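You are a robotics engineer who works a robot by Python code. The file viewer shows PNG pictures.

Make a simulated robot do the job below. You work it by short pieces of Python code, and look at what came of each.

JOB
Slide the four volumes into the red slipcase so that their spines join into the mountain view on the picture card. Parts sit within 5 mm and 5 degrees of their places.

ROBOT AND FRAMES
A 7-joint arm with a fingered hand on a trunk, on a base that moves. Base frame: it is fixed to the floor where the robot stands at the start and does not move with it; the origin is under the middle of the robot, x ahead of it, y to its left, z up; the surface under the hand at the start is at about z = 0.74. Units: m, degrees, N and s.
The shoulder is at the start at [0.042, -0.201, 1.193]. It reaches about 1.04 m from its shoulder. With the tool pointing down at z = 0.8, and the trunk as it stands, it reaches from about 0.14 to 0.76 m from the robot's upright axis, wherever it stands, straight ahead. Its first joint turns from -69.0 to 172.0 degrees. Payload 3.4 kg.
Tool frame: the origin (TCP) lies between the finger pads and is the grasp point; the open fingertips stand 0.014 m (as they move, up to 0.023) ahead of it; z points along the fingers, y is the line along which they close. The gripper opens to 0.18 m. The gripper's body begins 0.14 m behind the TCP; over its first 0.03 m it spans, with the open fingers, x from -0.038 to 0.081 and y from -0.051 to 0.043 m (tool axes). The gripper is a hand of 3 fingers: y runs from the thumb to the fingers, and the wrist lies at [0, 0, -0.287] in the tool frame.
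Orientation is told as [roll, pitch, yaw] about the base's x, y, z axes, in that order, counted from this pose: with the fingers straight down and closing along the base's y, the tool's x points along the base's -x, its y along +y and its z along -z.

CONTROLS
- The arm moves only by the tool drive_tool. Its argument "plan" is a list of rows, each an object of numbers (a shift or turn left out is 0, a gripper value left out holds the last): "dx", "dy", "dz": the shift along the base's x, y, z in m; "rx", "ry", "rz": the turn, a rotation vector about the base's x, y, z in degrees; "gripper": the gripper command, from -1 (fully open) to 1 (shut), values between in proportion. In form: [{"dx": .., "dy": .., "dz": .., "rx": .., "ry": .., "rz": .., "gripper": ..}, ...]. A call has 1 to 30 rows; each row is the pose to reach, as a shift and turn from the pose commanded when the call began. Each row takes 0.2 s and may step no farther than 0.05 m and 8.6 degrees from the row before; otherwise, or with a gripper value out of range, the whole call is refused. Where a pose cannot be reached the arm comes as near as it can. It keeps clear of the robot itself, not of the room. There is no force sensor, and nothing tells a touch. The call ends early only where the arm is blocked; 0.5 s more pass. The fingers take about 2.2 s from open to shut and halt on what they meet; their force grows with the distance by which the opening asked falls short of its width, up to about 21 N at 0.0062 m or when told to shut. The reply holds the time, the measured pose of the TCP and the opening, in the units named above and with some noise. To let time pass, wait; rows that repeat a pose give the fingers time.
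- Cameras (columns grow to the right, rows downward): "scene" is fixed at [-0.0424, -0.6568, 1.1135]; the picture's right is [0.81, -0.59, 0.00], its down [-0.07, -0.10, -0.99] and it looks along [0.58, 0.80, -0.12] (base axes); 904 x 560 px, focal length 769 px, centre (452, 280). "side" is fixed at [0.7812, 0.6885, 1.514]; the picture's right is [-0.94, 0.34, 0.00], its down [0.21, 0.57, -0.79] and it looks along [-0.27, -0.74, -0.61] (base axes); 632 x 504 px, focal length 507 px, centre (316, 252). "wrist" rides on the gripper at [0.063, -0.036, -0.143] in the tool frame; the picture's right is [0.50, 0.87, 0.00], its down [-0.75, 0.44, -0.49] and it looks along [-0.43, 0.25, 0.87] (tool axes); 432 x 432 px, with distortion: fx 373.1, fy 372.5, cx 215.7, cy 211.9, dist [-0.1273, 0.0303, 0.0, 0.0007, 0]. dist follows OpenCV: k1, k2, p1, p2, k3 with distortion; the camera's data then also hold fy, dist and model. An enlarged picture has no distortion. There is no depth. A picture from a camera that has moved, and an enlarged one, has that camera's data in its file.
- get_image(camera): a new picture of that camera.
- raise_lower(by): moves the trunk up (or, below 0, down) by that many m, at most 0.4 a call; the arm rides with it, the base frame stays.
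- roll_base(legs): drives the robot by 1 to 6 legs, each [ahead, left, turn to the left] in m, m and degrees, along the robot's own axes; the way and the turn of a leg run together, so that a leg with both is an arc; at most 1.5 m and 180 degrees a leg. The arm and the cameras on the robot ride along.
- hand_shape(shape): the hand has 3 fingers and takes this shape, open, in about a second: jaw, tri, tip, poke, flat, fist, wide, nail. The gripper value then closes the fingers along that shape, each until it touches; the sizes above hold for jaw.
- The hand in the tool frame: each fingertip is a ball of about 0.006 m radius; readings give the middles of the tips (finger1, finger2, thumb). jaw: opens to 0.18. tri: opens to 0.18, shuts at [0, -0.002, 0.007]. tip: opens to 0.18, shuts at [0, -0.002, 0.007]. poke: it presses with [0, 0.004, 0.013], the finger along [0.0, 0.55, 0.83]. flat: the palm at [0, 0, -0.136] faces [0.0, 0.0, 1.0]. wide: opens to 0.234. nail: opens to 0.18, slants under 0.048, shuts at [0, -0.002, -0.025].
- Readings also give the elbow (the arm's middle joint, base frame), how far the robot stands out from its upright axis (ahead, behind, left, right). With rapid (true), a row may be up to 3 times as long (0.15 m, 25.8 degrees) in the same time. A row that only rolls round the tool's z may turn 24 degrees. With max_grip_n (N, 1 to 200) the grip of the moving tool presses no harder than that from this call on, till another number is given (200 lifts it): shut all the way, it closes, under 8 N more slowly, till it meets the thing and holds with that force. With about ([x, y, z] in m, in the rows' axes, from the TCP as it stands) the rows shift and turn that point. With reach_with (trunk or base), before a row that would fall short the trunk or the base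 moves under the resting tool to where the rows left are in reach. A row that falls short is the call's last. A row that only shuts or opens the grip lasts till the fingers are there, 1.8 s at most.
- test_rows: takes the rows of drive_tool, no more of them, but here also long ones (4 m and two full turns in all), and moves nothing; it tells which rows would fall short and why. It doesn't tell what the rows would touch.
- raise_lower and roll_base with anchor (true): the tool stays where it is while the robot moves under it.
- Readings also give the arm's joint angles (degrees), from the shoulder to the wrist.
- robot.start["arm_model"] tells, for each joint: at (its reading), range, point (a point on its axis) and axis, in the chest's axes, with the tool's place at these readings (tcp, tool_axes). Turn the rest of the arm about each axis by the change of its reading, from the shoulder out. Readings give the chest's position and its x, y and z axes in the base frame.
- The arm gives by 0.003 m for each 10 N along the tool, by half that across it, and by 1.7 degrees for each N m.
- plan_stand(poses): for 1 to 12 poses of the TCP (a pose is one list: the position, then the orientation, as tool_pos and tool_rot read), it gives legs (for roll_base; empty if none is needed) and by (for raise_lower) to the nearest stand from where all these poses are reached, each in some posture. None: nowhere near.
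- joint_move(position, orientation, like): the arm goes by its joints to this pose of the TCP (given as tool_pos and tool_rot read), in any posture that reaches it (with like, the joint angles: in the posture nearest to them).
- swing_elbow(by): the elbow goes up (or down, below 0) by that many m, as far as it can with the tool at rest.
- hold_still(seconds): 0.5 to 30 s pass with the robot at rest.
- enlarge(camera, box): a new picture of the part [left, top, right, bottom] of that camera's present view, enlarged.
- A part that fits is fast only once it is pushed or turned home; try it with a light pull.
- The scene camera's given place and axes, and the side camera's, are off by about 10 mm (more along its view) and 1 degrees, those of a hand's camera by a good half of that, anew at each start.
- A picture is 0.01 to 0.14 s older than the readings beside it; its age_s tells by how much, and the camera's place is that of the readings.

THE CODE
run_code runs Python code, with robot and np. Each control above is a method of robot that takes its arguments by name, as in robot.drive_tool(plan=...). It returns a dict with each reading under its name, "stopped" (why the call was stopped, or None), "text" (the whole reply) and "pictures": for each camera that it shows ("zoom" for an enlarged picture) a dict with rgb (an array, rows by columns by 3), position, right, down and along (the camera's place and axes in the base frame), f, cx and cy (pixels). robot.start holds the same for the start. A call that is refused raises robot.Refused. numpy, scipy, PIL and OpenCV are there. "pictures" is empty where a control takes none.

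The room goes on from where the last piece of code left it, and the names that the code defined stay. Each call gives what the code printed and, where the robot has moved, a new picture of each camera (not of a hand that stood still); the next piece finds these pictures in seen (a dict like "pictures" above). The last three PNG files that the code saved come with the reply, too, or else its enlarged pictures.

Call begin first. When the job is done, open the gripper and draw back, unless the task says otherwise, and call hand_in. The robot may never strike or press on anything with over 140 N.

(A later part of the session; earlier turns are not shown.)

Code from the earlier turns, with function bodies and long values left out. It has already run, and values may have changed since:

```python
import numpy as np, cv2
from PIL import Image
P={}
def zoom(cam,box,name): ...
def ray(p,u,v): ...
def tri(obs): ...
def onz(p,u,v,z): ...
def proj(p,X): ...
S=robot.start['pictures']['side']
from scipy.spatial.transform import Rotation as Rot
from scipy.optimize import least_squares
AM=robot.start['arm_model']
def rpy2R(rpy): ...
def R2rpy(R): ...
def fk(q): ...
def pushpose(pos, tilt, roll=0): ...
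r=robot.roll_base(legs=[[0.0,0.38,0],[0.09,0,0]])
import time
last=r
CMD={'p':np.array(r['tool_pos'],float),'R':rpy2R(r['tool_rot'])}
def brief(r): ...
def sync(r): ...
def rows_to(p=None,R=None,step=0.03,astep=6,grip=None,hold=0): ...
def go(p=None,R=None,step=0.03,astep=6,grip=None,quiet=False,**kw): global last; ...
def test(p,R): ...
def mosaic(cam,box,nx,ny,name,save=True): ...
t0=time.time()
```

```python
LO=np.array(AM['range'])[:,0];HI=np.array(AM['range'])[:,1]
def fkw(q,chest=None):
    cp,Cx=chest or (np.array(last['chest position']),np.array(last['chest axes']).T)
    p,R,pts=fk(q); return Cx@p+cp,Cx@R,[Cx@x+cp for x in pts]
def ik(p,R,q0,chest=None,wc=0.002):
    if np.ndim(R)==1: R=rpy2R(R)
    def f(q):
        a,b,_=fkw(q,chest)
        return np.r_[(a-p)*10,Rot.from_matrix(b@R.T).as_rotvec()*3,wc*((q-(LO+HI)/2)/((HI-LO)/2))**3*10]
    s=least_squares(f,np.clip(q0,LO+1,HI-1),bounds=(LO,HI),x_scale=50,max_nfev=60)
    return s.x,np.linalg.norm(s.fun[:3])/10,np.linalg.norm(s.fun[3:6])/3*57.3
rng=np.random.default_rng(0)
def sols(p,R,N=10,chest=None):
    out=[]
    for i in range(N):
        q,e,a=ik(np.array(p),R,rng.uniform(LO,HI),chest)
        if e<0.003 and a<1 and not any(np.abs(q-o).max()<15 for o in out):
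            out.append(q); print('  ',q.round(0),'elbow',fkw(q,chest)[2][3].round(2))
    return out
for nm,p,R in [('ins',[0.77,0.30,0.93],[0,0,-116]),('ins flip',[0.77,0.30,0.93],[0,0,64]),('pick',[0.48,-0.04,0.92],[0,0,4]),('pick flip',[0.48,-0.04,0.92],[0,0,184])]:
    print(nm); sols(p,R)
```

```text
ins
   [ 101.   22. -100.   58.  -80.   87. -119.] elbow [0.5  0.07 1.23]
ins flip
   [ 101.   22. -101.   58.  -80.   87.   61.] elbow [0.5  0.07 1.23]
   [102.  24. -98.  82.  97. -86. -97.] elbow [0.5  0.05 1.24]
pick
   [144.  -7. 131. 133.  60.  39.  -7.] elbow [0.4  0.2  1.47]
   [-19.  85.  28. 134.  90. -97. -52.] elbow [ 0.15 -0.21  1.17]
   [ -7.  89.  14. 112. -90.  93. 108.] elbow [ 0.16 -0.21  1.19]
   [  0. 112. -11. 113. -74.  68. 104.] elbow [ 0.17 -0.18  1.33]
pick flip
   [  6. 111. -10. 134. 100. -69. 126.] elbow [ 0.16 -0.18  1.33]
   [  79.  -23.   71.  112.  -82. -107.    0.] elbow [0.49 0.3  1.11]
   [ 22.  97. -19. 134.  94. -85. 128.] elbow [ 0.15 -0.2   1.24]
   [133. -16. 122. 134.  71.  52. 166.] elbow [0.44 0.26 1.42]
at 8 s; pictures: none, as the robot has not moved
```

```python
go([0.45,-0.05,1.10],[0,0,25])
mosaic('wrist',[0,0,432,432],2,2,'w2')
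go([0.50,0.0,1.15],[0,0,25])
q,e,a=ik(np.array([0.62,0.10,1.12]),[0,0,90],np.array([90,50,-90,90,-85,88,20.])); print(q,e,a)
last=robot.joint_move(position=[0.62,0.10,1.12],orientation=[0,0,90],like=[float(x) for x in q]); print(last['text'])
CMD['p']=np.array([0.62,0.10,1.12]);CMD['R']=rpy2R([0,0,90])
mosaic('wrist',[0,0,432,432],2,2,'w3')
```

```text
t 9.4 pos [0.4481, -0.0502, 1.1005] rot [-0.1, -0.1, 25.2] w 0.18 q [22.0, 109.6, -2.2, 109.4, -67.1, 98.8, 82.7] stop None
w2 (866, 866, 3) 684.5 433.2 424.0 [684, 686, 681, 682] posstd [0. 0. 0.]
t 10.6 pos [0.4985, 0.0004, 1.151] rot [0.0, 0.0, 25.1] w 0.18 q [2.3, 122.9, 13.4, 102.5, -55.9, 92.5, 82.8] stop None
[ 127.7349   54.1633 -106.6675   87.03    -71.255   102.0163   32.1605] 6.5519236164017604e-06 0.0016134071350156936
time: 16.2
tool_pos: [0.6201, 0.1008, 1.1211]
tool_rot: [0.2, 0.3, 90.0]
gripper_width: 0.18
shape: jaw
fingertips: [[0.0833, 0.0482, 0.0074], [-0.0829, 0.048, 0.0067], [-0.0003, -0.0949, 0.0074]]
joint angles: [126.6, 54.0, -104.7, 87.6, -71.9, 102.9, 33.3]
elbow: [0.3459, -0.1104, 1.3224]
trunk travel left (down, up): [-0.3, 0.242]
robot x, y, heading: [0.0882, 0.3823, 0.2]
stands out: [0.633, 0.277, 0.247, 0.578]
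chest position: [0.1152, 0.3744, 1.1963]
chest axes: [[0.9973, 0.0035, -0.0732], [-0.0031, 1.0, 0.0049], [0.0732, -0.0047, 0.9973]]
w3 (866, 866, 3) 684.5 433.2 424.0 [684, 686, 681, 682] posstd [0. 0. 0.]
at 16 s; pictures: scene, wrist, side, w2.png, w3.png
```

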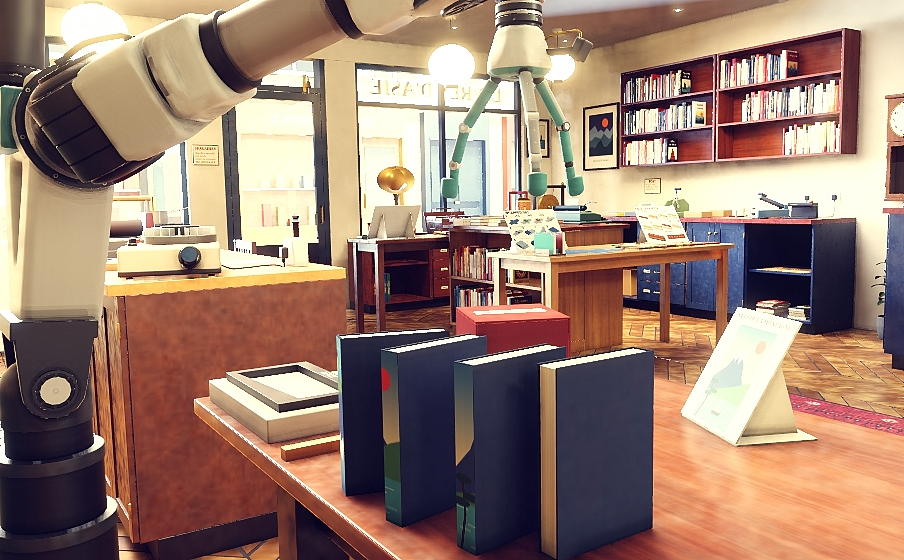

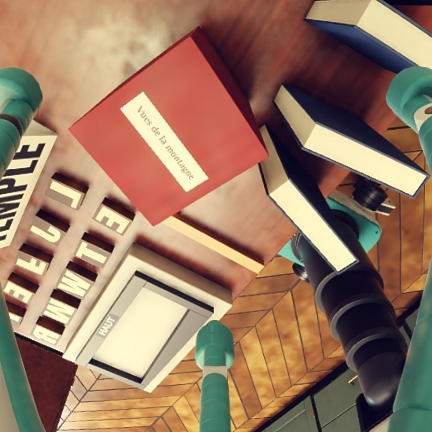

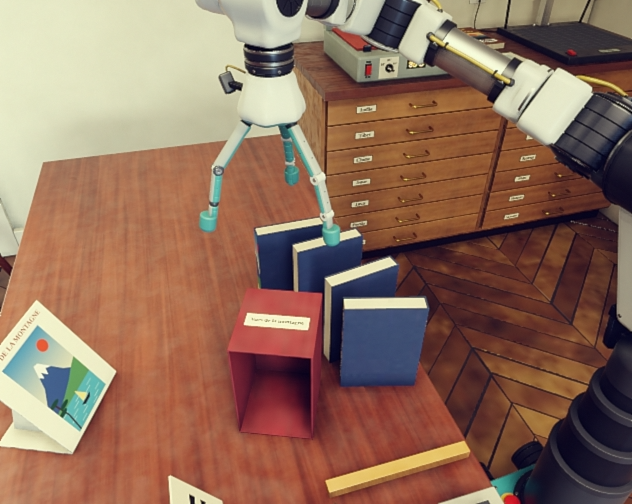

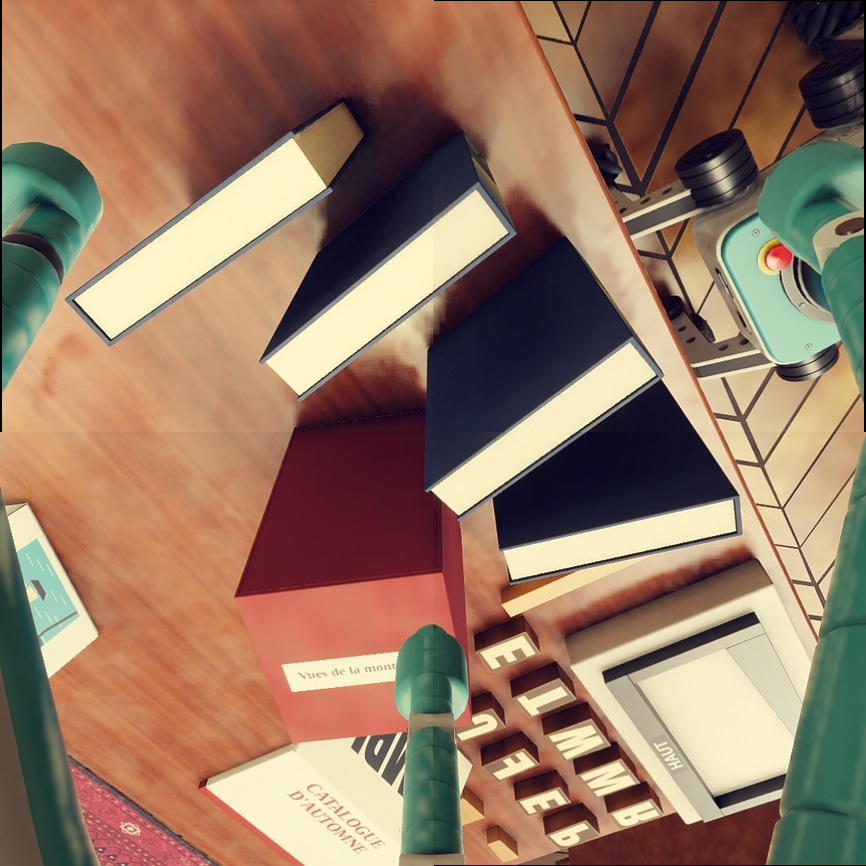

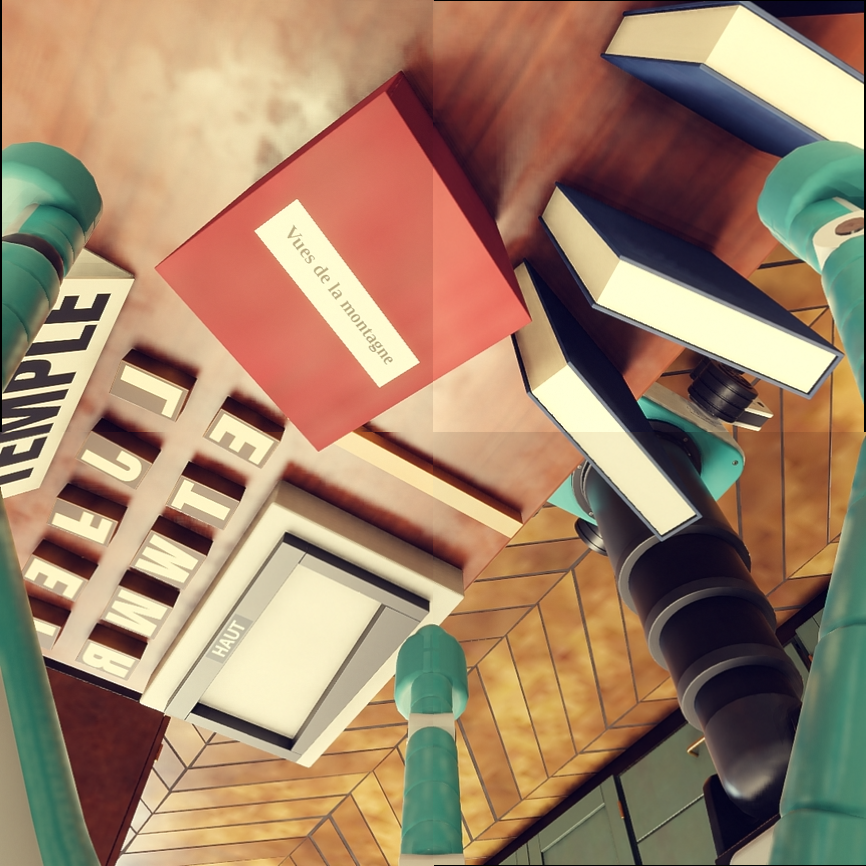

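```python
go([0.62,0.03,1.10],[0,0,180])
mosaic('wrist',[0,0,432,432],2,2,'w4')
print(test([0.70,0.30,1.08],[0,0,-116]))
go([0.70,0.30,1.08],[0,0,-116])
mosaic('wrist',[0,0,432,432],2,2,'w5')
```

```text
t 19.8 pos [0.6196, 0.0306, 1.1002] rot [0.1, 0.1, 179.9] w 0.18 q [122.7, 61.1, -100.6, 86.2, -77.7, 105.3, -64.4] stop None
w4 (866, 866, 3) 684.5 433.2 424.0 [684, 686, 681, 682] posstd [0. 0. 0.]
every row is in reach
fingertips at the last pose, as now bent (base frame): [[0.78, 0.354, 1.073], [0.707, 0.204, 1.073], [0.614, 0.342, 1.073]]
t 23.2 pos [0.7007, 0.3001, 1.0801] rot [-0.2, -0.1, -116.2] w 0.18 q [113.3, 27.0, -96.2, 71.2, -74.7, 98.1, -109.5] stop None
w5 (866, 866, 3) 684.5 433.2 424.0 [684, 686, 681, 682] posstd [0. 0. 0.]
at 23 s; pictures: scene, wrist, side, w4.png, w5.png
```

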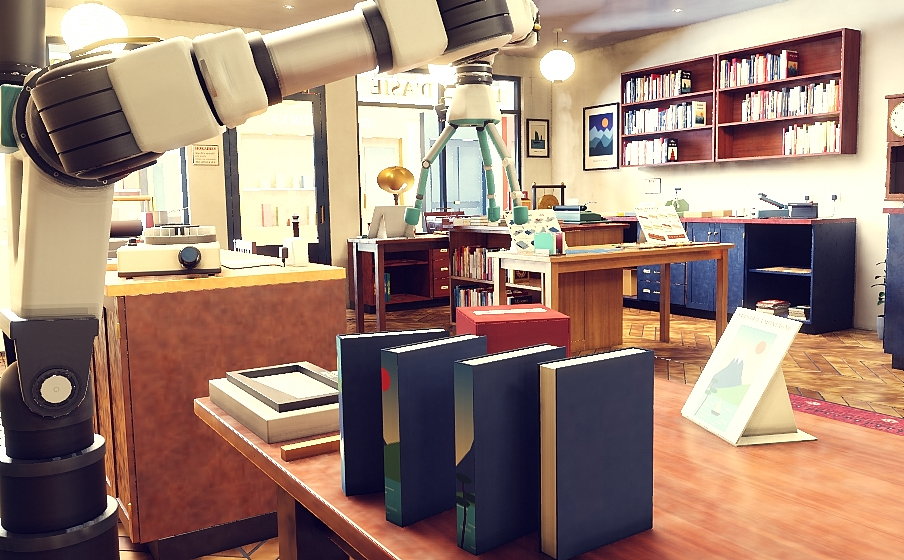

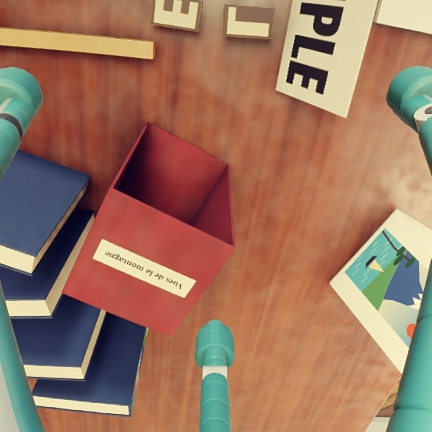

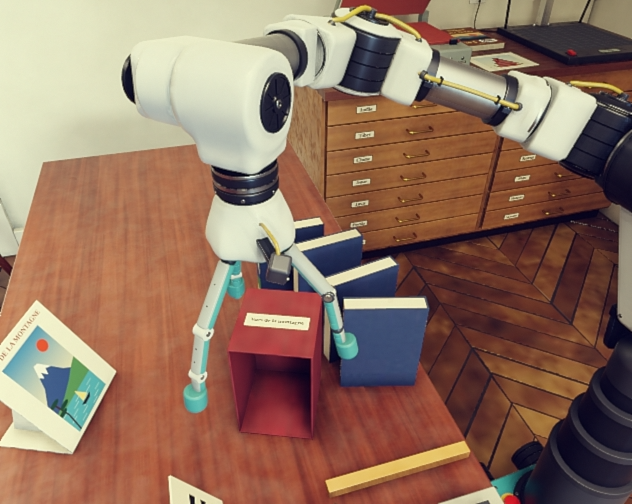

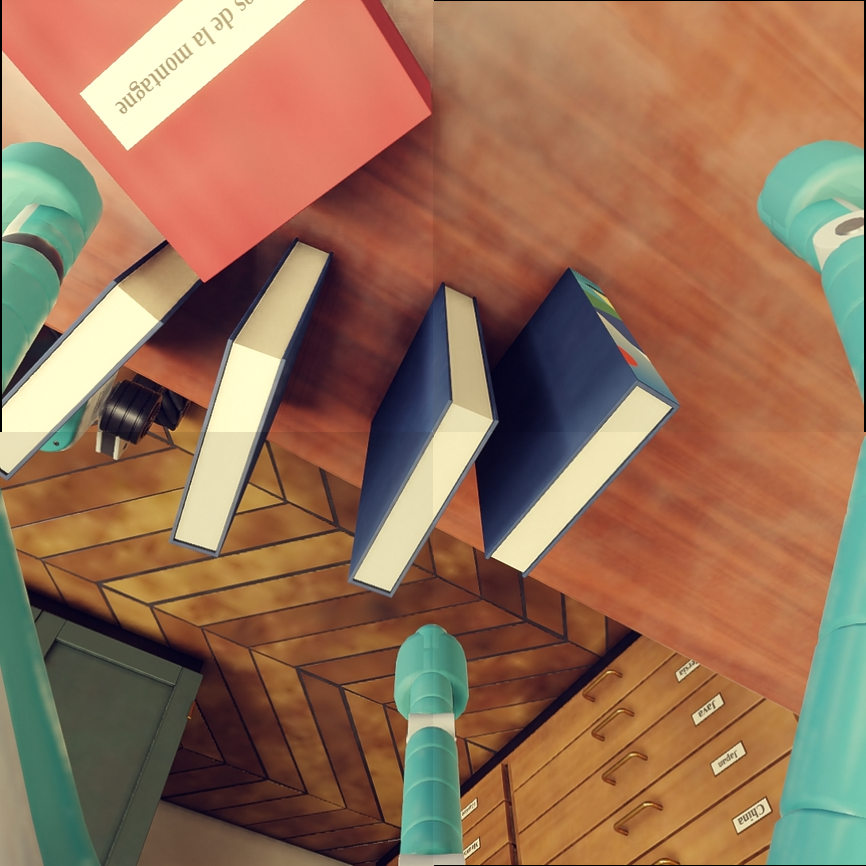

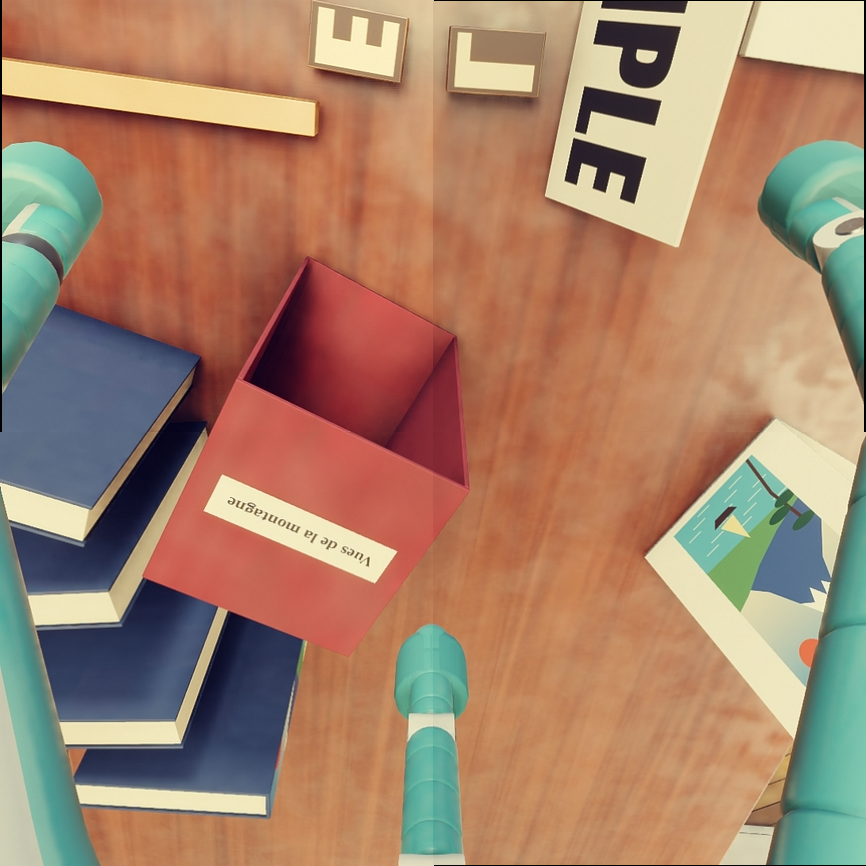

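```python
for k in ['s1','s2','s3','s4','s5','s6']: P[k]['cam']='side'
for k in ['c1','c2','c3']: P[k]['cam']='scene'
OBS=[]
def add(img,d):
    for k,uv in d.items(): OBS.append((img,k,np.array(uv,float)))
# keys: obj,(front/spine=+1, back/fore=-1),(side: +1 = left of the outward normal, i.e. z x n),(top=1,bottom=0)
TFR=('c',1,1,1);TFL=('c',1,-1,1);TBR=('c',-1,1,1);TBL=('c',-1,-1,1);BFR=('c',1,1,0);BFL=('c',1,-1,0);BBL=('c',-1,-1,0)
def B(b,end,ys,top=1):
    s=ys if b==3 else -ys
    return (b,1 if end=='s' else -1,s,top)
add('w1',{TBL:(359,571),TBR:(518,485),TFR:(618,620),BBL:(377,423),
 B(3,'f',-1):(219,167),B(3,'f',1):(271,197),B(3,'s',-1):(124,378),B(3,'s',1):(172,402),
 B(1,'s',-1):(382,134),B(1,'s',1):(434,160),B(1,'f',-1):(285,365),B(1,'f',1):(332,384),
 B(4,'s',-1):(582,202),B(4,'s',1):(630,225),B(4,'f',-1):(470,418),B(4,'f',1):(514,435),
 B(2,'s',-1):(765,305),B(2,'s',1):(788,342),B(2,'f',-1):(562,447),B(2,'f',1):(590,474),B(2,'s',-1,0):(661,222),B(4,'s',-1,0):(533,148),B(3,'f',-1,0):(292,124),B(3,'f',1,0):(320,145)})
add('w2',{TBL:(235,596),TBR:(443,572),TFL:(291,741),BBL:(296,427),
 B(3,'f',-1):(292,132),B(3,'f',1):(332,189),B(3,'s',-1):(66,299),B(3,'s',1):(110,346),
 B(1,'s',-1):(478,181),B(1,'s',1):(517,235),B(1,'f',-1):(260,360),B(1,'f',1):(300,401),
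 B(4,'s',-1):(633,337),B(4,'s',1):(664,377),B(4,'f',-1):(425,490),B(4,'f',1):(460,519),
 B(2,'s',-1):(738,495),B(2,'s',1):(742,534),B(2,'f',-1):(500,549),B(2,'f',1):(510,585),B(1,'s',-1,0):(461,129),B(4,'s',-1,0):(566,237)})
add('w3',{TFL:(156,267),TBL:(386,92),TBR:(531,321),TFR:(318,450),BBL:(401,71),
 B(4,'f',-1):(621,255),B(4,'f',1):(592,304),B(4,'s',-1):(843,354),B(4,'s',1):(812,399),
 B(2,'f',-1):(568,362),B(2,'f',1):(526,393),B(2,'s',-1):(701,516),B(2,'s',1):(661,542),B(4,'f',-1,0):(558,182),B(4,'f',1,0):(539,218)})
add('w4',{TBR:(204,282),TBL:(432,112),B(3,'s',1):(637,380),B(3,'s',-1):(679,406),B(3,'f',1):(485,556),B(3,'f',-1):(526,577),B(3,'s',1,0):(570,267),
 B(1,'f',1):(450,400),B(1,'f',-1):(498,421),B(1,'s',1):(348,581),B(1,'s',-1):(391,597),B(4,'f',1):(230,339),B(4,'f',-1):(286,359),B(4,'s',1):(170,542),B(4,'s',-1):(219,557)})
add('w5',{TFR:(238,378),TFL:(469,488),TBR:(143,578),TBL:(347,656),BFR:(308,257),BFL:(457,336),B(2,'f',1,0):(201,357),B(3,'s',-1):(271,817)})
add('s1',{TBR:(412,54),TBL:(189,40),TFR:(385,246),TFL:(131,225)})
add('s4',{BFL:(86,266),BFR:(529,308)}); add('s5',{TFL:(31,254),TFR:(549,298)})
add('c2',{TBR:(172,184),TBL:(529,166),TFR:(98,129),TFL:(415,114),B(3,'s',-1):(843,290),B(3,'s',1):(769,277),B(3,'f',-1):(475,358),B(3,'f',1):(405,340),B(1,'s',-1):(162,348),B(1,'s',1):(91,333),B(1,'f',-1):(512,276),B(1,'f',1):(442,264)})
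add('s3',{B(3,'s',-1):(63,105),B(3,'s',1):(78,141),B(3,'f',-1):(361,56),B(3,'f',1):(380,88),B(1,'s',-1):(526,107),B(1,'s',1):(557,140),B(1,'f',-1):(235,180),B(1,'f',1):(259,217)})
add('s2',{B(4,'s',-1):(367,36),B(4,'s',1):(397,66),B(4,'f',-1):(145,108),B(4,'f',1):(170,141),B(2,'s',-1):(486,173),B(2,'s',1):(498,213),B(2,'f',-1):(209,176),B(2,'f',1):(213,216),B(2,'f',1,0):(200,475),B(2,'s',1,0):(450,472),B(4,'f',1,0):(164,398)})
add('c1',{B(4,'s',-1):(420,83),B(4,'s',1):(379,75),B(4,'f',-1):(646,40),B(4,'f',1):(605,34),B(2,'s',-1):(274,40),B(2,'s',1):(264,38),B(2,'f',-1):(551,28),B(2,'f',1):(535,20),B(4,'s',-1,0):(433,528),B(4,'s',1,0):(390,510),B(2,'s',-1,0):(289,449)})
def cor(p,cal):
    c=cal[p['cam']]; A=np.stack([p['right'],p['down'],p['along']],1); U,_,Vt=np.linalg.svd(A); A=U@Vt
    A2=A@Rot.from_rotvec(c[3:6]).as_matrix(); q=dict(p)
    q.update(position=np.array(p['position'])+A@c[:3],right=A2[:,0],down=A2[:,1],along=A2[:,2]); return q
def unpack(x):
    cal={'wrist':x[0:6],'side':x[6:12],'scene':x[12:18]}
    M={'z':x[18],'c':x[19:22],'cd':x[22:25],'bd':x[25:28]}
    for i in range(4): M[i+1]=x[28+3*i:31+3*i]
    return cal,M
def pt(M,k):
    o,a,s,t=k; x,y,th=M[o]; D,Wd,H=M['cd'] if o=='c' else M['bd']
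    nn=np.array([np.cos(th),np.sin(th),0]); l=np.array([-np.sin(th),np.cos(th),0])
    return np.array([x,y,M['z']+t*H])+nn*a*D/2+l*s*Wd/2
x0=np.r_[np.zeros(18),0.74,0.643,0.143,np.radians(64),0.137,0.127,0.205,0.138,0.028,0.197, 0.49,-0.04,np.radians(184), 0.46,0.153,np.radians(161),0.546,-0.109,np.radians(-2.6),0.464,0.066,np.radians(187)]
WN=['w1','w2','w3','w4','w5']
x0=np.r_[x0,np.zeros(6*len(WN))]
def camfor(img,x,cal):
    q=cor(P[img],cal)
    if img in WN:
        i=40+6*WN.index(img); q=cor(q,{'wrist':x[i:i+6]})
    return q
def res(x,split=False):
    cal,M=unpack(x); cams={i:camfor(i,x,cal) for i in set(o[0] for o in OBS)}
    r=np.array([proj(cams[i],pt(M,k))[0]-uv for i,k,uv in OBS])
    if split: return r
    pri=np.r_[x[0:3]/0.006,x[3:6]/0.01,x[6:9]/0.012,x[9:12]/0.02,x[12:15]/0.012,x[15:18]/0.02,x[40:]/np.tile([0.0005]*3+[0.0015]*3,len(WN))]
    return np.r_[r.ravel(),pri]
s=least_squares(res,x0,loss='soft_l1',x_scale=0.01); X=s.x
CAL,M=unpack(X); rr=res(X,True); print('rms',np.sqrt((rr**2).mean()))
for o,e in zip(OBS,rr):
    if np.linalg.norm(e)>2.2: print(o[0],o[1],e)
print(CAL); print(M); print([np.degrees(M[k][2]) for k in ['c',1,2,3,4]])
sd=np.sqrt(np.diag(np.linalg.inv(s.jac.T@s.jac))); print(sd[:28]*1000); print(X[40:].reshape(-1,6)*1000)
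```

```text
rms 0.9585284049098713
w1 (3, -1, -1, 0) [-2.2565 -0.4327]
w1 (3, -1, 1, 0) [3.5429 0.2131]
w2 ('c', 1, -1, 1) [2.0582 1.0536]
w2 (1, 1, -1, 1) [-0.9481 -2.3635]
w3 (4, 1, -1, 1) [-2.3601 -0.4181]
w5 ('c', 1, -1, 1) [0.6178 2.2664]
w5 ('c', -1, 1, 1) [-0.3076 -2.5239]
c2 (3, -1, -1, 1) [2.4965 0.1543]
c1 (2, 1, 1, 1) [0.2354 7.5563]
{'wrist': array([ 0.0012, -0.0042, -0.0111, -0.0007,  0.0009,  0.0019]), 'side': array([ 0.0048,  0.0105, -0.0044,  0.008 ,  0.0022, -0.0048]), 'scene': array([ 0.0001,  0.014 , -0.0005,  0.0144, -0.0009,  0.0203])}
{'z': np.float64(0.7352783496829288), 'c': array([0.6404, 0.1466, 1.1174]), 'cd': array([0.1388, 0.127 , 0.207 ]), 'bd': array([0.1389, 0.0287, 0.1983]), 1: array([ 0.4841, -0.04  ,  3.2108]), 2: array([0.4581, 0.1593, 2.817 ]), 3: array([ 0.5403, -0.1106, -0.037 ]), 4: array([0.4603, 0.069 , 3.2631])}
[np.float64(64.02146829014755), np.float64(183.96402143174572), np.float64(161.4012882761013), np.float64(-2.1200844185065724), np.float64(186.96057439192091)]
[0.8286 4.5737 7.9898 1.3743 2.1251 2.9216 2.2841 7.3608 5.9641 1.3846
 2.7114 2.0616 3.1517 9.2202 3.4118 1.1397 3.2147 1.0608 9.428  0.4719
 0.5225 3.4156 0.5546 0.4677 0.8139 0.4798 0.1788 0.7744]
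[[ 0.6484 -0.0528  0.0105 -0.0079  1.1057  0.3922]
 [-0.541  -0.1079  0.0254 -0.4737 -0.8943 -0.5969]
 [-0.0132  0.1018 -0.1619  0.2756 -0.0341 -1.7335]
 [ 0.0144 -0.2092  0.5703  1.1214  0.056   0.5108]
 [-0.0218  0.2549 -0.3643 -0.8277 -0.1241  1.0654]]
at 23 s; pictures: none, as the robot has not moved
```

```python
c={k:camfor(k,X,CAL) for k in ['w1','w2','w3','w5']}
Sx=cor({**S,'cam':'side'},CAL)
print('temple top corner',tri([(c['w5'],679,247),(c['w3'],62,279),(Sx,169,475)]))
print('temple low corner',tri([(c['w5'],546,196),(c['w3'],135,277)]))
print('temple top far',tri([(c['w1'],671,792),(c['w2'],470,800)]), 'low far',onz(c['w1'],681,676,M['z']))
for nm,uv in [('L',(447,92)),('L',(539,97)),('E',(309,66)),('E',(401,82)),('bar',(316,135)),('bar',(317,101))]:
    print(nm,onz(c['w5'],*uv,M['z']+0.02))
def casef():
    th=M['c'][2]; n=np.array([np.cos(th),np.sin(th),0]); u=np.array([np.sin(th),-np.cos(th),0]); F=np.array([M['c'][0],M['c'][1],0])+n*M['cd'][0]/2
    return F,n,u
F,n,u=casef(); print(F,n,u)
def loc(p): p=np.array(p,float); return np.array([(p-F)@n,(p-F)@u,p[2]])
def wld(a,b,z): return F+a*n+b*u+np.array([0,0,z])
print('in case frame (n,u):')
for nm,uv,z in [('L',(447,92),.02),('L',(539,97),.02),('E',(309,66),.02),('E',(401,82),.02),('bar',(316,135),.02),('bar',(317,101),.02),('Tlow',(546,196),0),('Tlow',(582,0),0)]:
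    print(nm,loc(onz(c['w5'],*uv,M['z']+z)))
def Rt(tn=0,tu=0,yaw=-116):
    # lean: fingers point toward -n by tn, toward +u by tu
    R=rpy2R([0,0,yaw]); z=np.array([0,0,-1.])-np.tan(np.radians(tn))*n+np.tan(np.radians(tu))*u; z/=np.linalg.norm(z)
    ax=np.cross([0,0,-1.],z); s_=np.linalg.norm(ax)
    return R if s_<1e-9 else Rot.from_rotvec(ax/s_*np.arcsin(s_)).as_matrix()@R
print(test(wld(0.13,-0.03,0.97),Rt(25,10)))
```

```text
temple top corner (array([0.8321, 0.2795, 0.8232]), [0.0166, 0.0271, 0.0117])
temple low corner (array([0.7806, 0.2907, 0.7385]), [0.0002, 0.0002])
temple top far (array([0.5821, 0.1861, 1.0699]), [0.0315, 0.0315]) low far [0.7942 0.5324 0.7353]
L [0.7063 0.3521 0.7553]
L [0.7642 0.3532 0.7553]
E [0.6204 0.3608 0.7553]
E [0.6773 0.3558 0.7553]
bar [0.6241 0.3215 0.7553]
bar [0.625  0.3415 0.7553]
[0.6708 0.209  0.    ] [0.438 0.899 0.   ] [ 0.899 -0.438  0.   ]
in case frame (n,u):
L [ 0.1442 -0.0307  0.7553]
L [0.1705 0.0208 0.7553]
E [ 0.1144 -0.1117  0.7553]
E [ 0.1348 -0.0584  0.7553]
bar [ 0.0807 -0.0913  0.7553]
bar [ 0.0991 -0.0992  0.7553]
Tlow [0.1212 0.0634 0.7353]
Tlow [0.2287 0.0164 0.7353]
every row is in reach
fingertips at the last pose, as now bent (base frame): [[0.779, 0.383, 0.937], [0.708, 0.25, 1.006], [0.614, 0.374, 0.949]]
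at 23 s; pictures: scene, wrist, side
```

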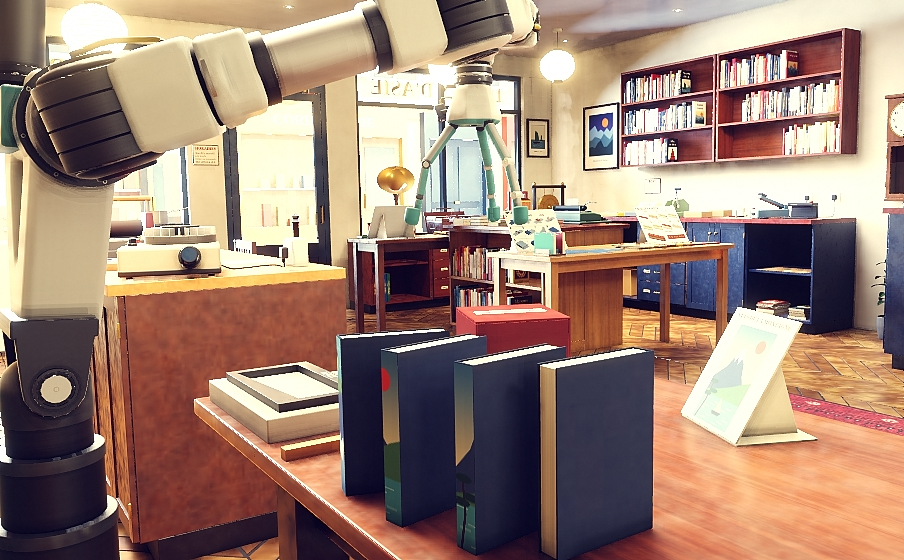

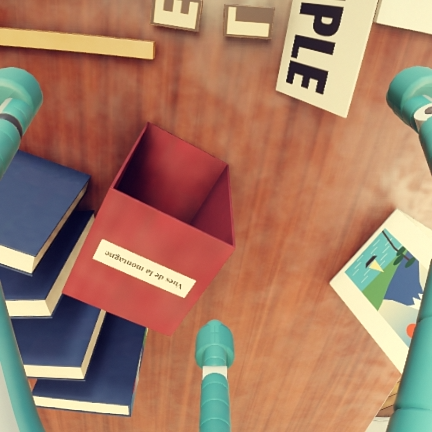

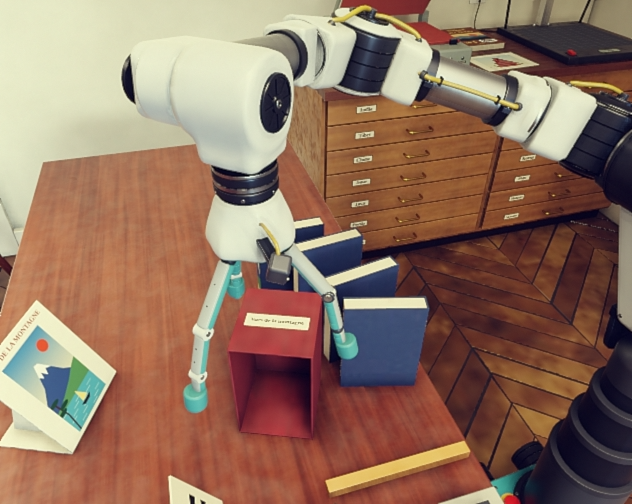

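```python
go(wld(0.13,-0.03,0.97),Rt(25,10))
mosaic('wrist',[0,0,432,432],3,3,'w6')
print(test(wld(0.10,-0.10,1.02),Rt(-10,25)))
```

```text
t 24.9 pos [0.7006, 0.3396, 0.9702] rot [10.0, -24.7, -118.4] w 0.18 q [107.6, 5.2, -108.1, 58.7, -84.8, 105.0, -104.6] stop None
w6 (1253, 1253, 3) 990.3 626.6 613.8 [990, 1046, 995, 1041, 1107, 1045, 984, 1038, 987] posstd [0. 0. 0.]
every row is in reach
fingertips at the last pose, as now bent (base frame): [[0.7, 0.397, 1.047], [0.633, 0.247, 1.021], [0.551, 0.384, 0.974]]
at 25 s; pictures: scene, wrist, side, w6.png
```

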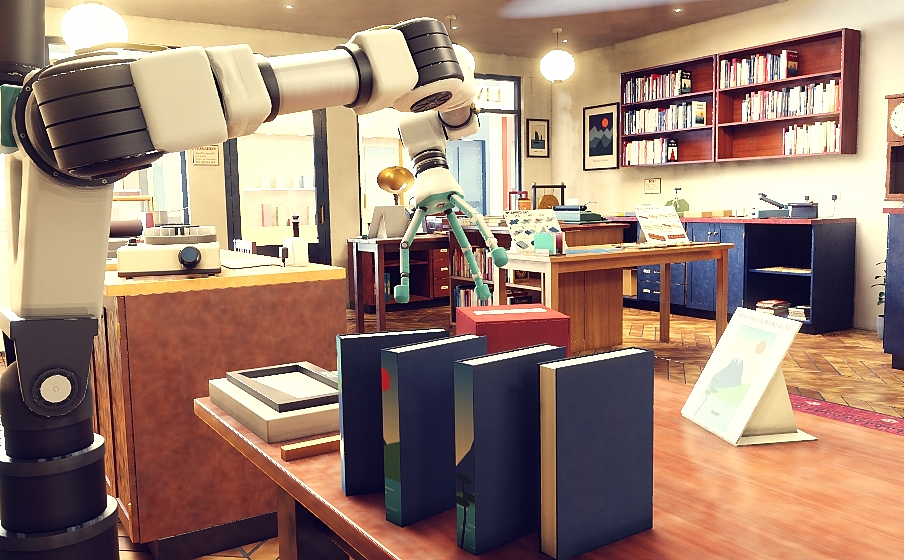

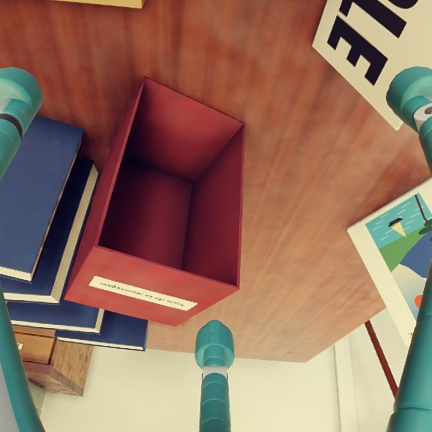

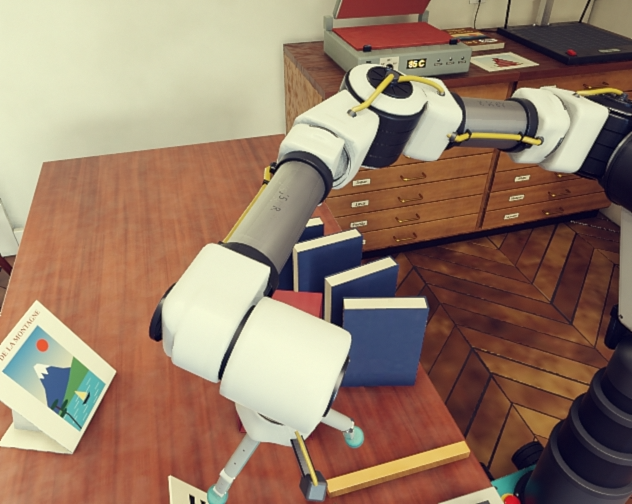

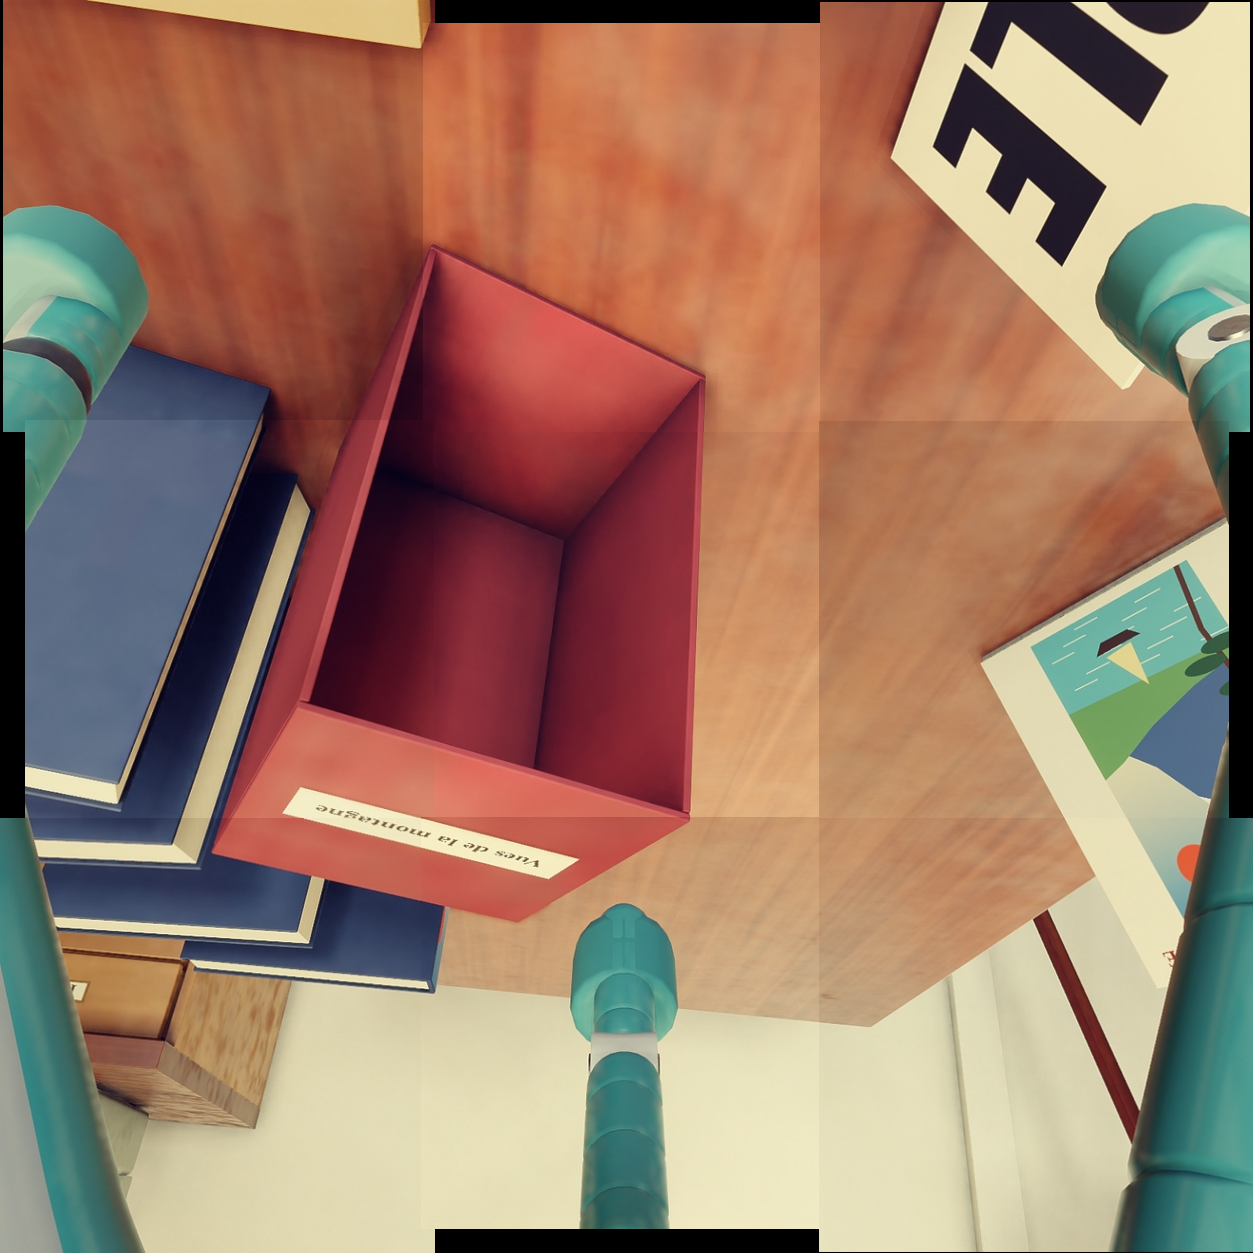

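```python
def crops(name,pts,half=30,scale=6,out='crop.png',marks=None,cols=4):
    im=P[name]['rgb']; tiles=[]
    for (x,y) in pts:
        x=int(round(x));y=int(round(y))
        Mx=np.array([[scale,0,-(x-half)*scale+(scale-1)/2],[0,scale,-(y-half)*scale+(scale-1)/2]],float)
        t=cv2.warpAffine(im,Mx,(2*half*scale,2*half*scale),flags=cv2.INTER_CUBIC).copy()
        if marks is not None:
            for m in marks:
                a=((m[0]-(x-half))*scale,(m[1]-(y-half))*scale)
                cv2.circle(t,(int(a[0]),int(a[1])),3,(0,255,0),-1)
        cv2.putText(t,f'{x-half},{y-half}',(3,14),cv2.FONT_HERSHEY_SIMPLEX,0.5,(255,255,0),1); cv2.rectangle(t,(0,0),(t.shape[1]-1,t.shape[0]-1),(255,255,255),1)
        tiles.append(t)
    while len(tiles)%cols: tiles.append(np.zeros_like(tiles[0]))
    Image.fromarray(np.vstack([np.hstack(tiles[i:i+cols]) for i in range(0,len(tiles),cols)])).save(out)
crops('w6',[(433,248),(703,378),(303,704),(688,814)],half=25,scale=8,cols=2)
go(wld(0.14,-0.06,1.03),Rt(0,10))
go(wld(0.12,-0.10,1.02),Rt(-15,15))
mosaic('wrist',[0,0,432,432],2,2,'w7')
```

```text
t 26.4 pos [0.6781, 0.3596, 1.0298] rot [10.1, 0.4, -115.9] w 0.18 q [111.6, 22.9, -97.9, 83.8, -83.8, 90.3, -94.0] stop None
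t 28.2 pos [0.6331, 0.3586, 1.0195] rot [14.8, 14.5, -114.2] w 0.18 q [110.8, 35.5, -95.1, 106.9, -91.9, 78.2, -81.3] stop None
w7 (866, 866, 3) 684.5 433.2 424.0 [684, 686, 681, 682] posstd [0. 0. 0.]
at 28 s; pictures: scene, wrist, side, crop.png, w7.png
```

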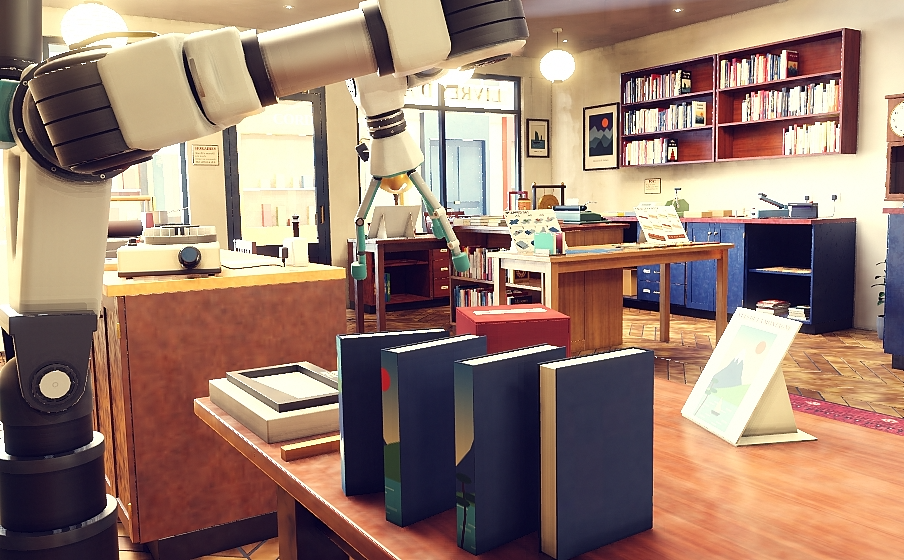

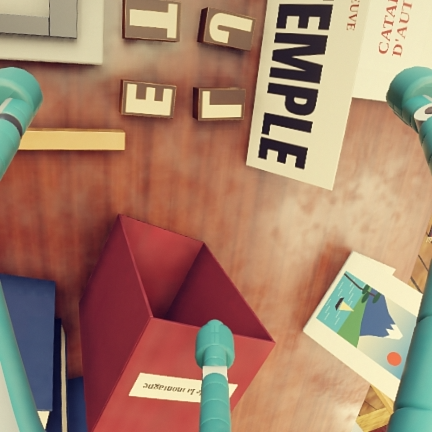

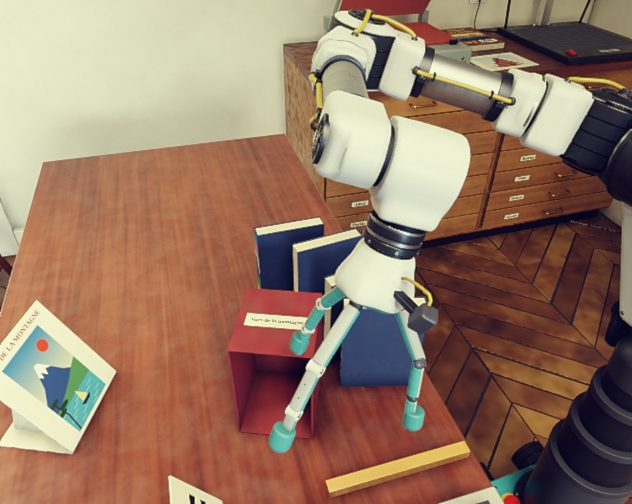

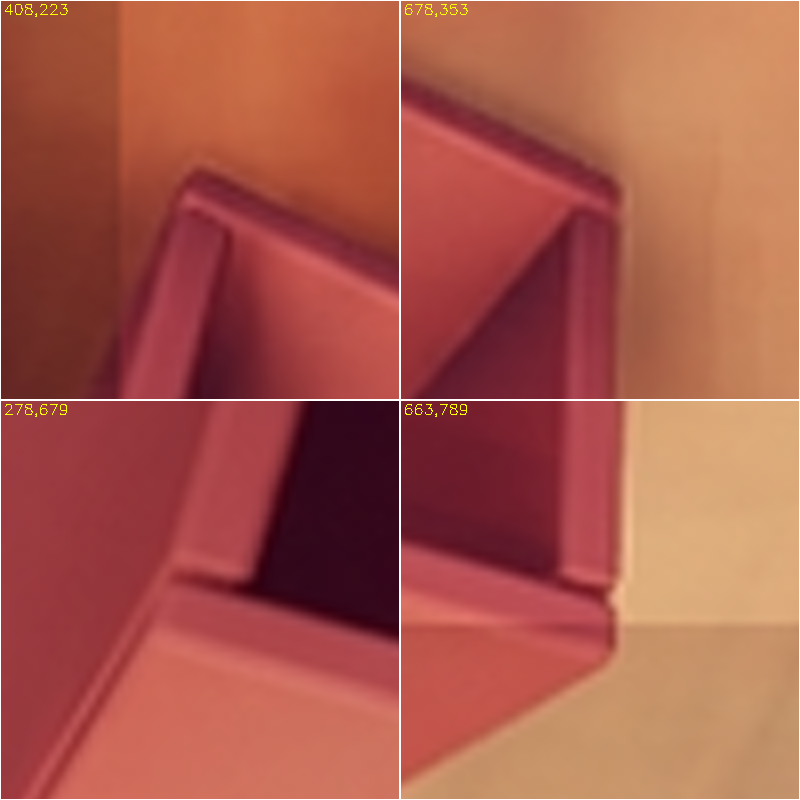

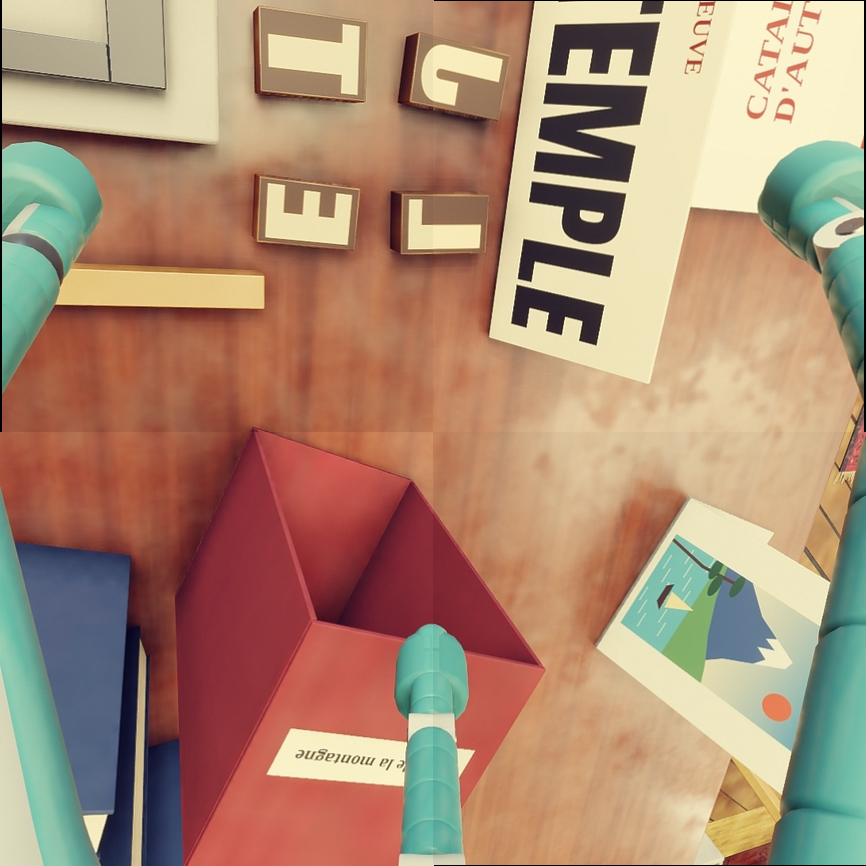

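```python
BBR=('c',-1,1,0)
add('w6',{BFR:(432,243.6),BFL:(706,376.4),TFR:(297,707.5),TFL:(689.9,821.5),TBR:(213,851),TBL:(520,922),B(2,'f',1,0):(270,388),B(4,'f',1,0):(297,474),B(3,'s',-1):(435,994)})
add('w7',{BFR:(253,428),BFL:(412,479),TFR:(312,622),TFL:(545,668),BBR:(176,597),B(2,'f',1,0):(131,555)})
OBS[:]=[o for o in OBS if not (o[0]=='c1' and o[1]==(2,1,1,1))]
WN+=['w6','w7']; x0=np.r_[X,np.zeros(12)]
s=least_squares(res,x0,loss='soft_l1',x_scale=0.01); X=s.x
CAL,M=unpack(X); rr=res(X,True); print('rms',np.sqrt((rr**2).mean()))
for o,e in zip(OBS,rr):
    if np.linalg.norm(e)>2.2: print(o[0],o[1],e)
print(CAL); print(M); print([np.degrees(M[k][2]) for k in ['c',1,2,3,4]])
sd=np.sqrt(np.diag(np.linalg.inv(s.jac.T@s.jac))); print(sd[:28]*1000); print(X[40:].reshape(-1,6)*1000)
F,n,u=casef(); print(F,n,u)
c={k:camfor(k,X,CAL) for k in WN}; Sx=cor({**S,'cam':'side'},CAL)
def onn(p,uu,vv,a=0):
    o,d=ray(p,uu,vv); t=((F+a*n-o)@n)/(d@n); return loc(o+t*d)
for nm,uv in [('BFR',(432,243.6)),('BFRi',(436.6,251.5)),('BFL',(706,376.4)),('BFLi',(699.4,378.4)),('TFR',(297,707.5)),('TFRi',(309.8,702.4)),('TFL',(689.9,821.5)),('TFLi',(682.8,811.5))]:
    print(nm,onn(c['w6'],*uv))
print('inner back',loc(onz(c['w6'],564,540,M['z']+0.0025)))
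for nm,o in [('Ttop',[(c['w5'],679,247),(c['w6'],1127,390),(c['w7'],649,383),(Sx,169,475)]),('Tlow',[(c['w5'],546,196),(c['w6'],891,157),(c['w7'],489,338),(c['w3'],135,277)]),
  ('L1',[(c['w5'],447,92),(c['w7'],401,254),(c['w3'],133,348)]),('L2',[(c['w5'],539,97),(c['w7'],485,253)]),('E2',[(c['w5'],401,82),(c['w7'],355,249)]),('bar',[(c['w5'],316,135),(c['w7'],264,308),(c['w6'],420,48)])]:
    p_,e=tri(o); print(nm,loc(p_),e)
print(loc(onz(c['w7'],533,0,M['z']+0.003)))
```

```text
rms 0.8301383929625825
w1 (3, -1, -1, 0) [-2.3544 -0.5762]
w1 (3, -1, 1, 0) [3.4908 0.1071]
w2 ('c', 1, -1, 1) [2.0746 0.8467]
w2 (1, 1, -1, 1) [-0.8881 -2.2469]
w3 (4, 1, -1, 1) [-2.4012 -0.3402]
w5 ('c', 1, -1, 1) [0.729  2.4552]
w5 ('c', -1, 1, 1) [-0.0838 -2.4117]
w5 ('c', -1, -1, 1) [ 2.2112 -0.0861]
c2 (3, -1, -1, 1) [2.5003 0.1365]
{'wrist': array([ 0.0011, -0.0019, -0.016 , -0.0014,  0.0012,  0.0022]), 'side': array([ 0.0047,  0.0059, -0.0082,  0.0076,  0.0023, -0.0047]), 'scene': array([-0.    ,  0.0087, -0.0022,  0.0145, -0.0007,  0.0205])}
{'z': np.float64(0.7403775604008325), 'c': array([0.6406, 0.1466, 1.118 ]), 'cd': array([0.1387, 0.1271, 0.2073]), 'bd': array([0.139 , 0.0288, 0.1985]), 1: array([ 0.4841, -0.04  ,  3.2106]), 2: array([0.4581, 0.1594, 2.8178]), 3: array([ 0.5403, -0.1107, -0.0374]), 4: array([0.4603, 0.069 , 3.2633])}
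[np.float64(64.05890600351339), np.float64(183.95232710342125), np.float64(161.44524830718422), np.float64(-2.1401230625152246), np.float64(186.9722759377998)]
[0.7467 0.9708 1.6547 1.1437 1.7975 2.0774 1.7996 1.7384 2.4318 1.2754
 2.1716 1.6314 2.5805 1.9281 2.8882 1.0951 2.5523 0.9874 1.7225 0.3728
 0.3936 2.6297 0.4481 0.3865 0.67   0.3948 0.1682 0.6367]
[[ 0.6667  0.0023 -0.0226  0.1074  0.9796  0.3193]
 [-0.5255 -0.0882  0.0005 -0.4005 -1.0614 -0.7362]
 [-0.0719  0.1602 -0.1514  0.3476 -0.2058 -1.9669]
 [ 0.0609 -0.192   0.5191  1.2411  0.1939  0.5005]
 [ 0.0511  0.26   -0.3063 -0.5708  0.0841  0.8587]
 [-0.257  -0.3638  0.0947  0.1408 -0.3706 -0.1863]
 [ 0.1666  0.1715 -0.0646 -0.7243  0.3703  0.5969]]
[0.6709 0.209  0.    ] [0.4374 0.8992 0.    ] [ 0.8992 -0.4374  0.    ]
BFR [ 0.     -0.0636  0.7403]
BFRi [ 0.     -0.0611  0.7435]
BFL [0.     0.0635 0.7408]
BFLi [0.     0.0602 0.744 ]
TFR [ 0.     -0.0634  0.9477]
TFRi [ 0.     -0.0605  0.9451]
TFL [0.     0.0634 0.9481]
TFLi [0.     0.0606 0.9454]
inner back [-0.1368  0.0601  0.7429]
Ttop [0.1451 0.1185 0.8496] [0.0006, 0.0006, 0.0008, 0.0009]
Tlow [0.1212 0.0627 0.7446] [0.0004, 0.0006, 0.0001, 0.0005]
L1 [ 0.1509 -0.0106  0.7461] [0.0207, 0.0145, 0.0348]
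L2 [0.1705 0.0206 0.7624] [0.0001, 0.0001]
E2 [ 0.1353 -0.0583  0.7624] [0.0003, 0.0003]
bar [ 0.08   -0.092   0.7583] [0.0007, 0.0005, 0.0005]
[ 0.3143 -0.0183  0.7434]
at 28 s; pictures: none, as the robot has not moved
```

```python
go(wld(0.08,-0.08,1.06),[0,0,-116])
go([0.58,0.16,1.06],[0,0,150])
go([0.50,0.07,1.06],[0,0,60])
go([0.46,0.07,1.05],[0,0,7])
def grip(g,n_=1,**kw):
    global last
    last=robot.drive_tool(plan=[dict(gripper=float(g))]*n_,**kw); print('g',g,'w',last['gripper_width'],last['fingertips'],last['stopped']); return last
for g in [0.2,0.4,0.5,0.6,0.7,0.8]:
    grip(g,2)
grip(0.65,2)
mosaic('scene',[300,60,560,400],1,1,'t1'); mosaic('side',[280,80,480,300],1,1,'t2')
```

```text
t 29.6 pos [0.6318, 0.3144, 1.0614] rot [-0.5, 0.1, -116.0] w 0.18 q [111.8, 31.5, -94.7, 86.8, -74.6, 95.7, -98.4] stop None
t 33.9 pos [0.5781, 0.159, 1.0589] rot [-0.1, -0.3, 150.0] w 0.18 q [120.3, 54.5, -103.1, 101.5, -73.5, 95.6, -13.8] stop None
t 37.3 pos [0.5012, 0.0698, 1.0606] rot [0.1, -0.3, 59.9] w 0.18 q [127.8, 72.5, -107.0, 113.1, -74.7, 100.4, 70.8] stop None
t 39.5 pos [0.4602, 0.0695, 1.0495] rot [0.1, 0.1, 7.1] w 0.18 q [129.7, 77.0, -107.8, 120.2, -74.5, 101.2, 126.5] stop None
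g 0.2 w 0.0714 [[0.0357, 0.0214, 0.0074], [-0.0362, 0.0206, 0.0073], [0.0004, -0.0419, 0.0082]] None
g 0.4 w 0.0543 [[0.0278, 0.016, 0.0063], [-0.0284, 0.0156, 0.0072], [0.0009, -0.0327, 0.007]] None
g 0.5 w 0.0447 [[0.0252, 0.0133, 0.0077], [-0.0246, 0.0142, 0.0072], [0.0002, -0.0283, 0.0068]] None
g 0.6 w 0.0352 [[0.0209, 0.0118, 0.0074], [-0.0219, 0.0123, 0.0072], [-0.0006, -0.024, 0.0088]] None
g 0.7 w 0.0269 [[0.017, 0.0094, 0.0066], [-0.017, 0.0099, 0.0076], [-0.0009, -0.0192, 0.0062]] None
g 0.8 w 0.0182 [[0.0134, 0.0073, 0.0065], [-0.0139, 0.0076, 0.0068], [-0.0001, -0.015, 0.0069]] None
g 0.65 w 0.0315 [[0.0193, 0.0109, 0.0064], [-0.0196, 0.0111, 0.0068], [0.0004, -0.0221, 0.0075]] None
t1 (560, 904, 3) 1267.1 488.2 362.4 [1267] posstd [0. 0. 0.]
t2 (504, 632, 3) 1160.5 169.4 394.0 [1160] posstd [0. 0. 0.]
at 47 s; pictures: scene, wrist, side, t1.png, t2.png
```

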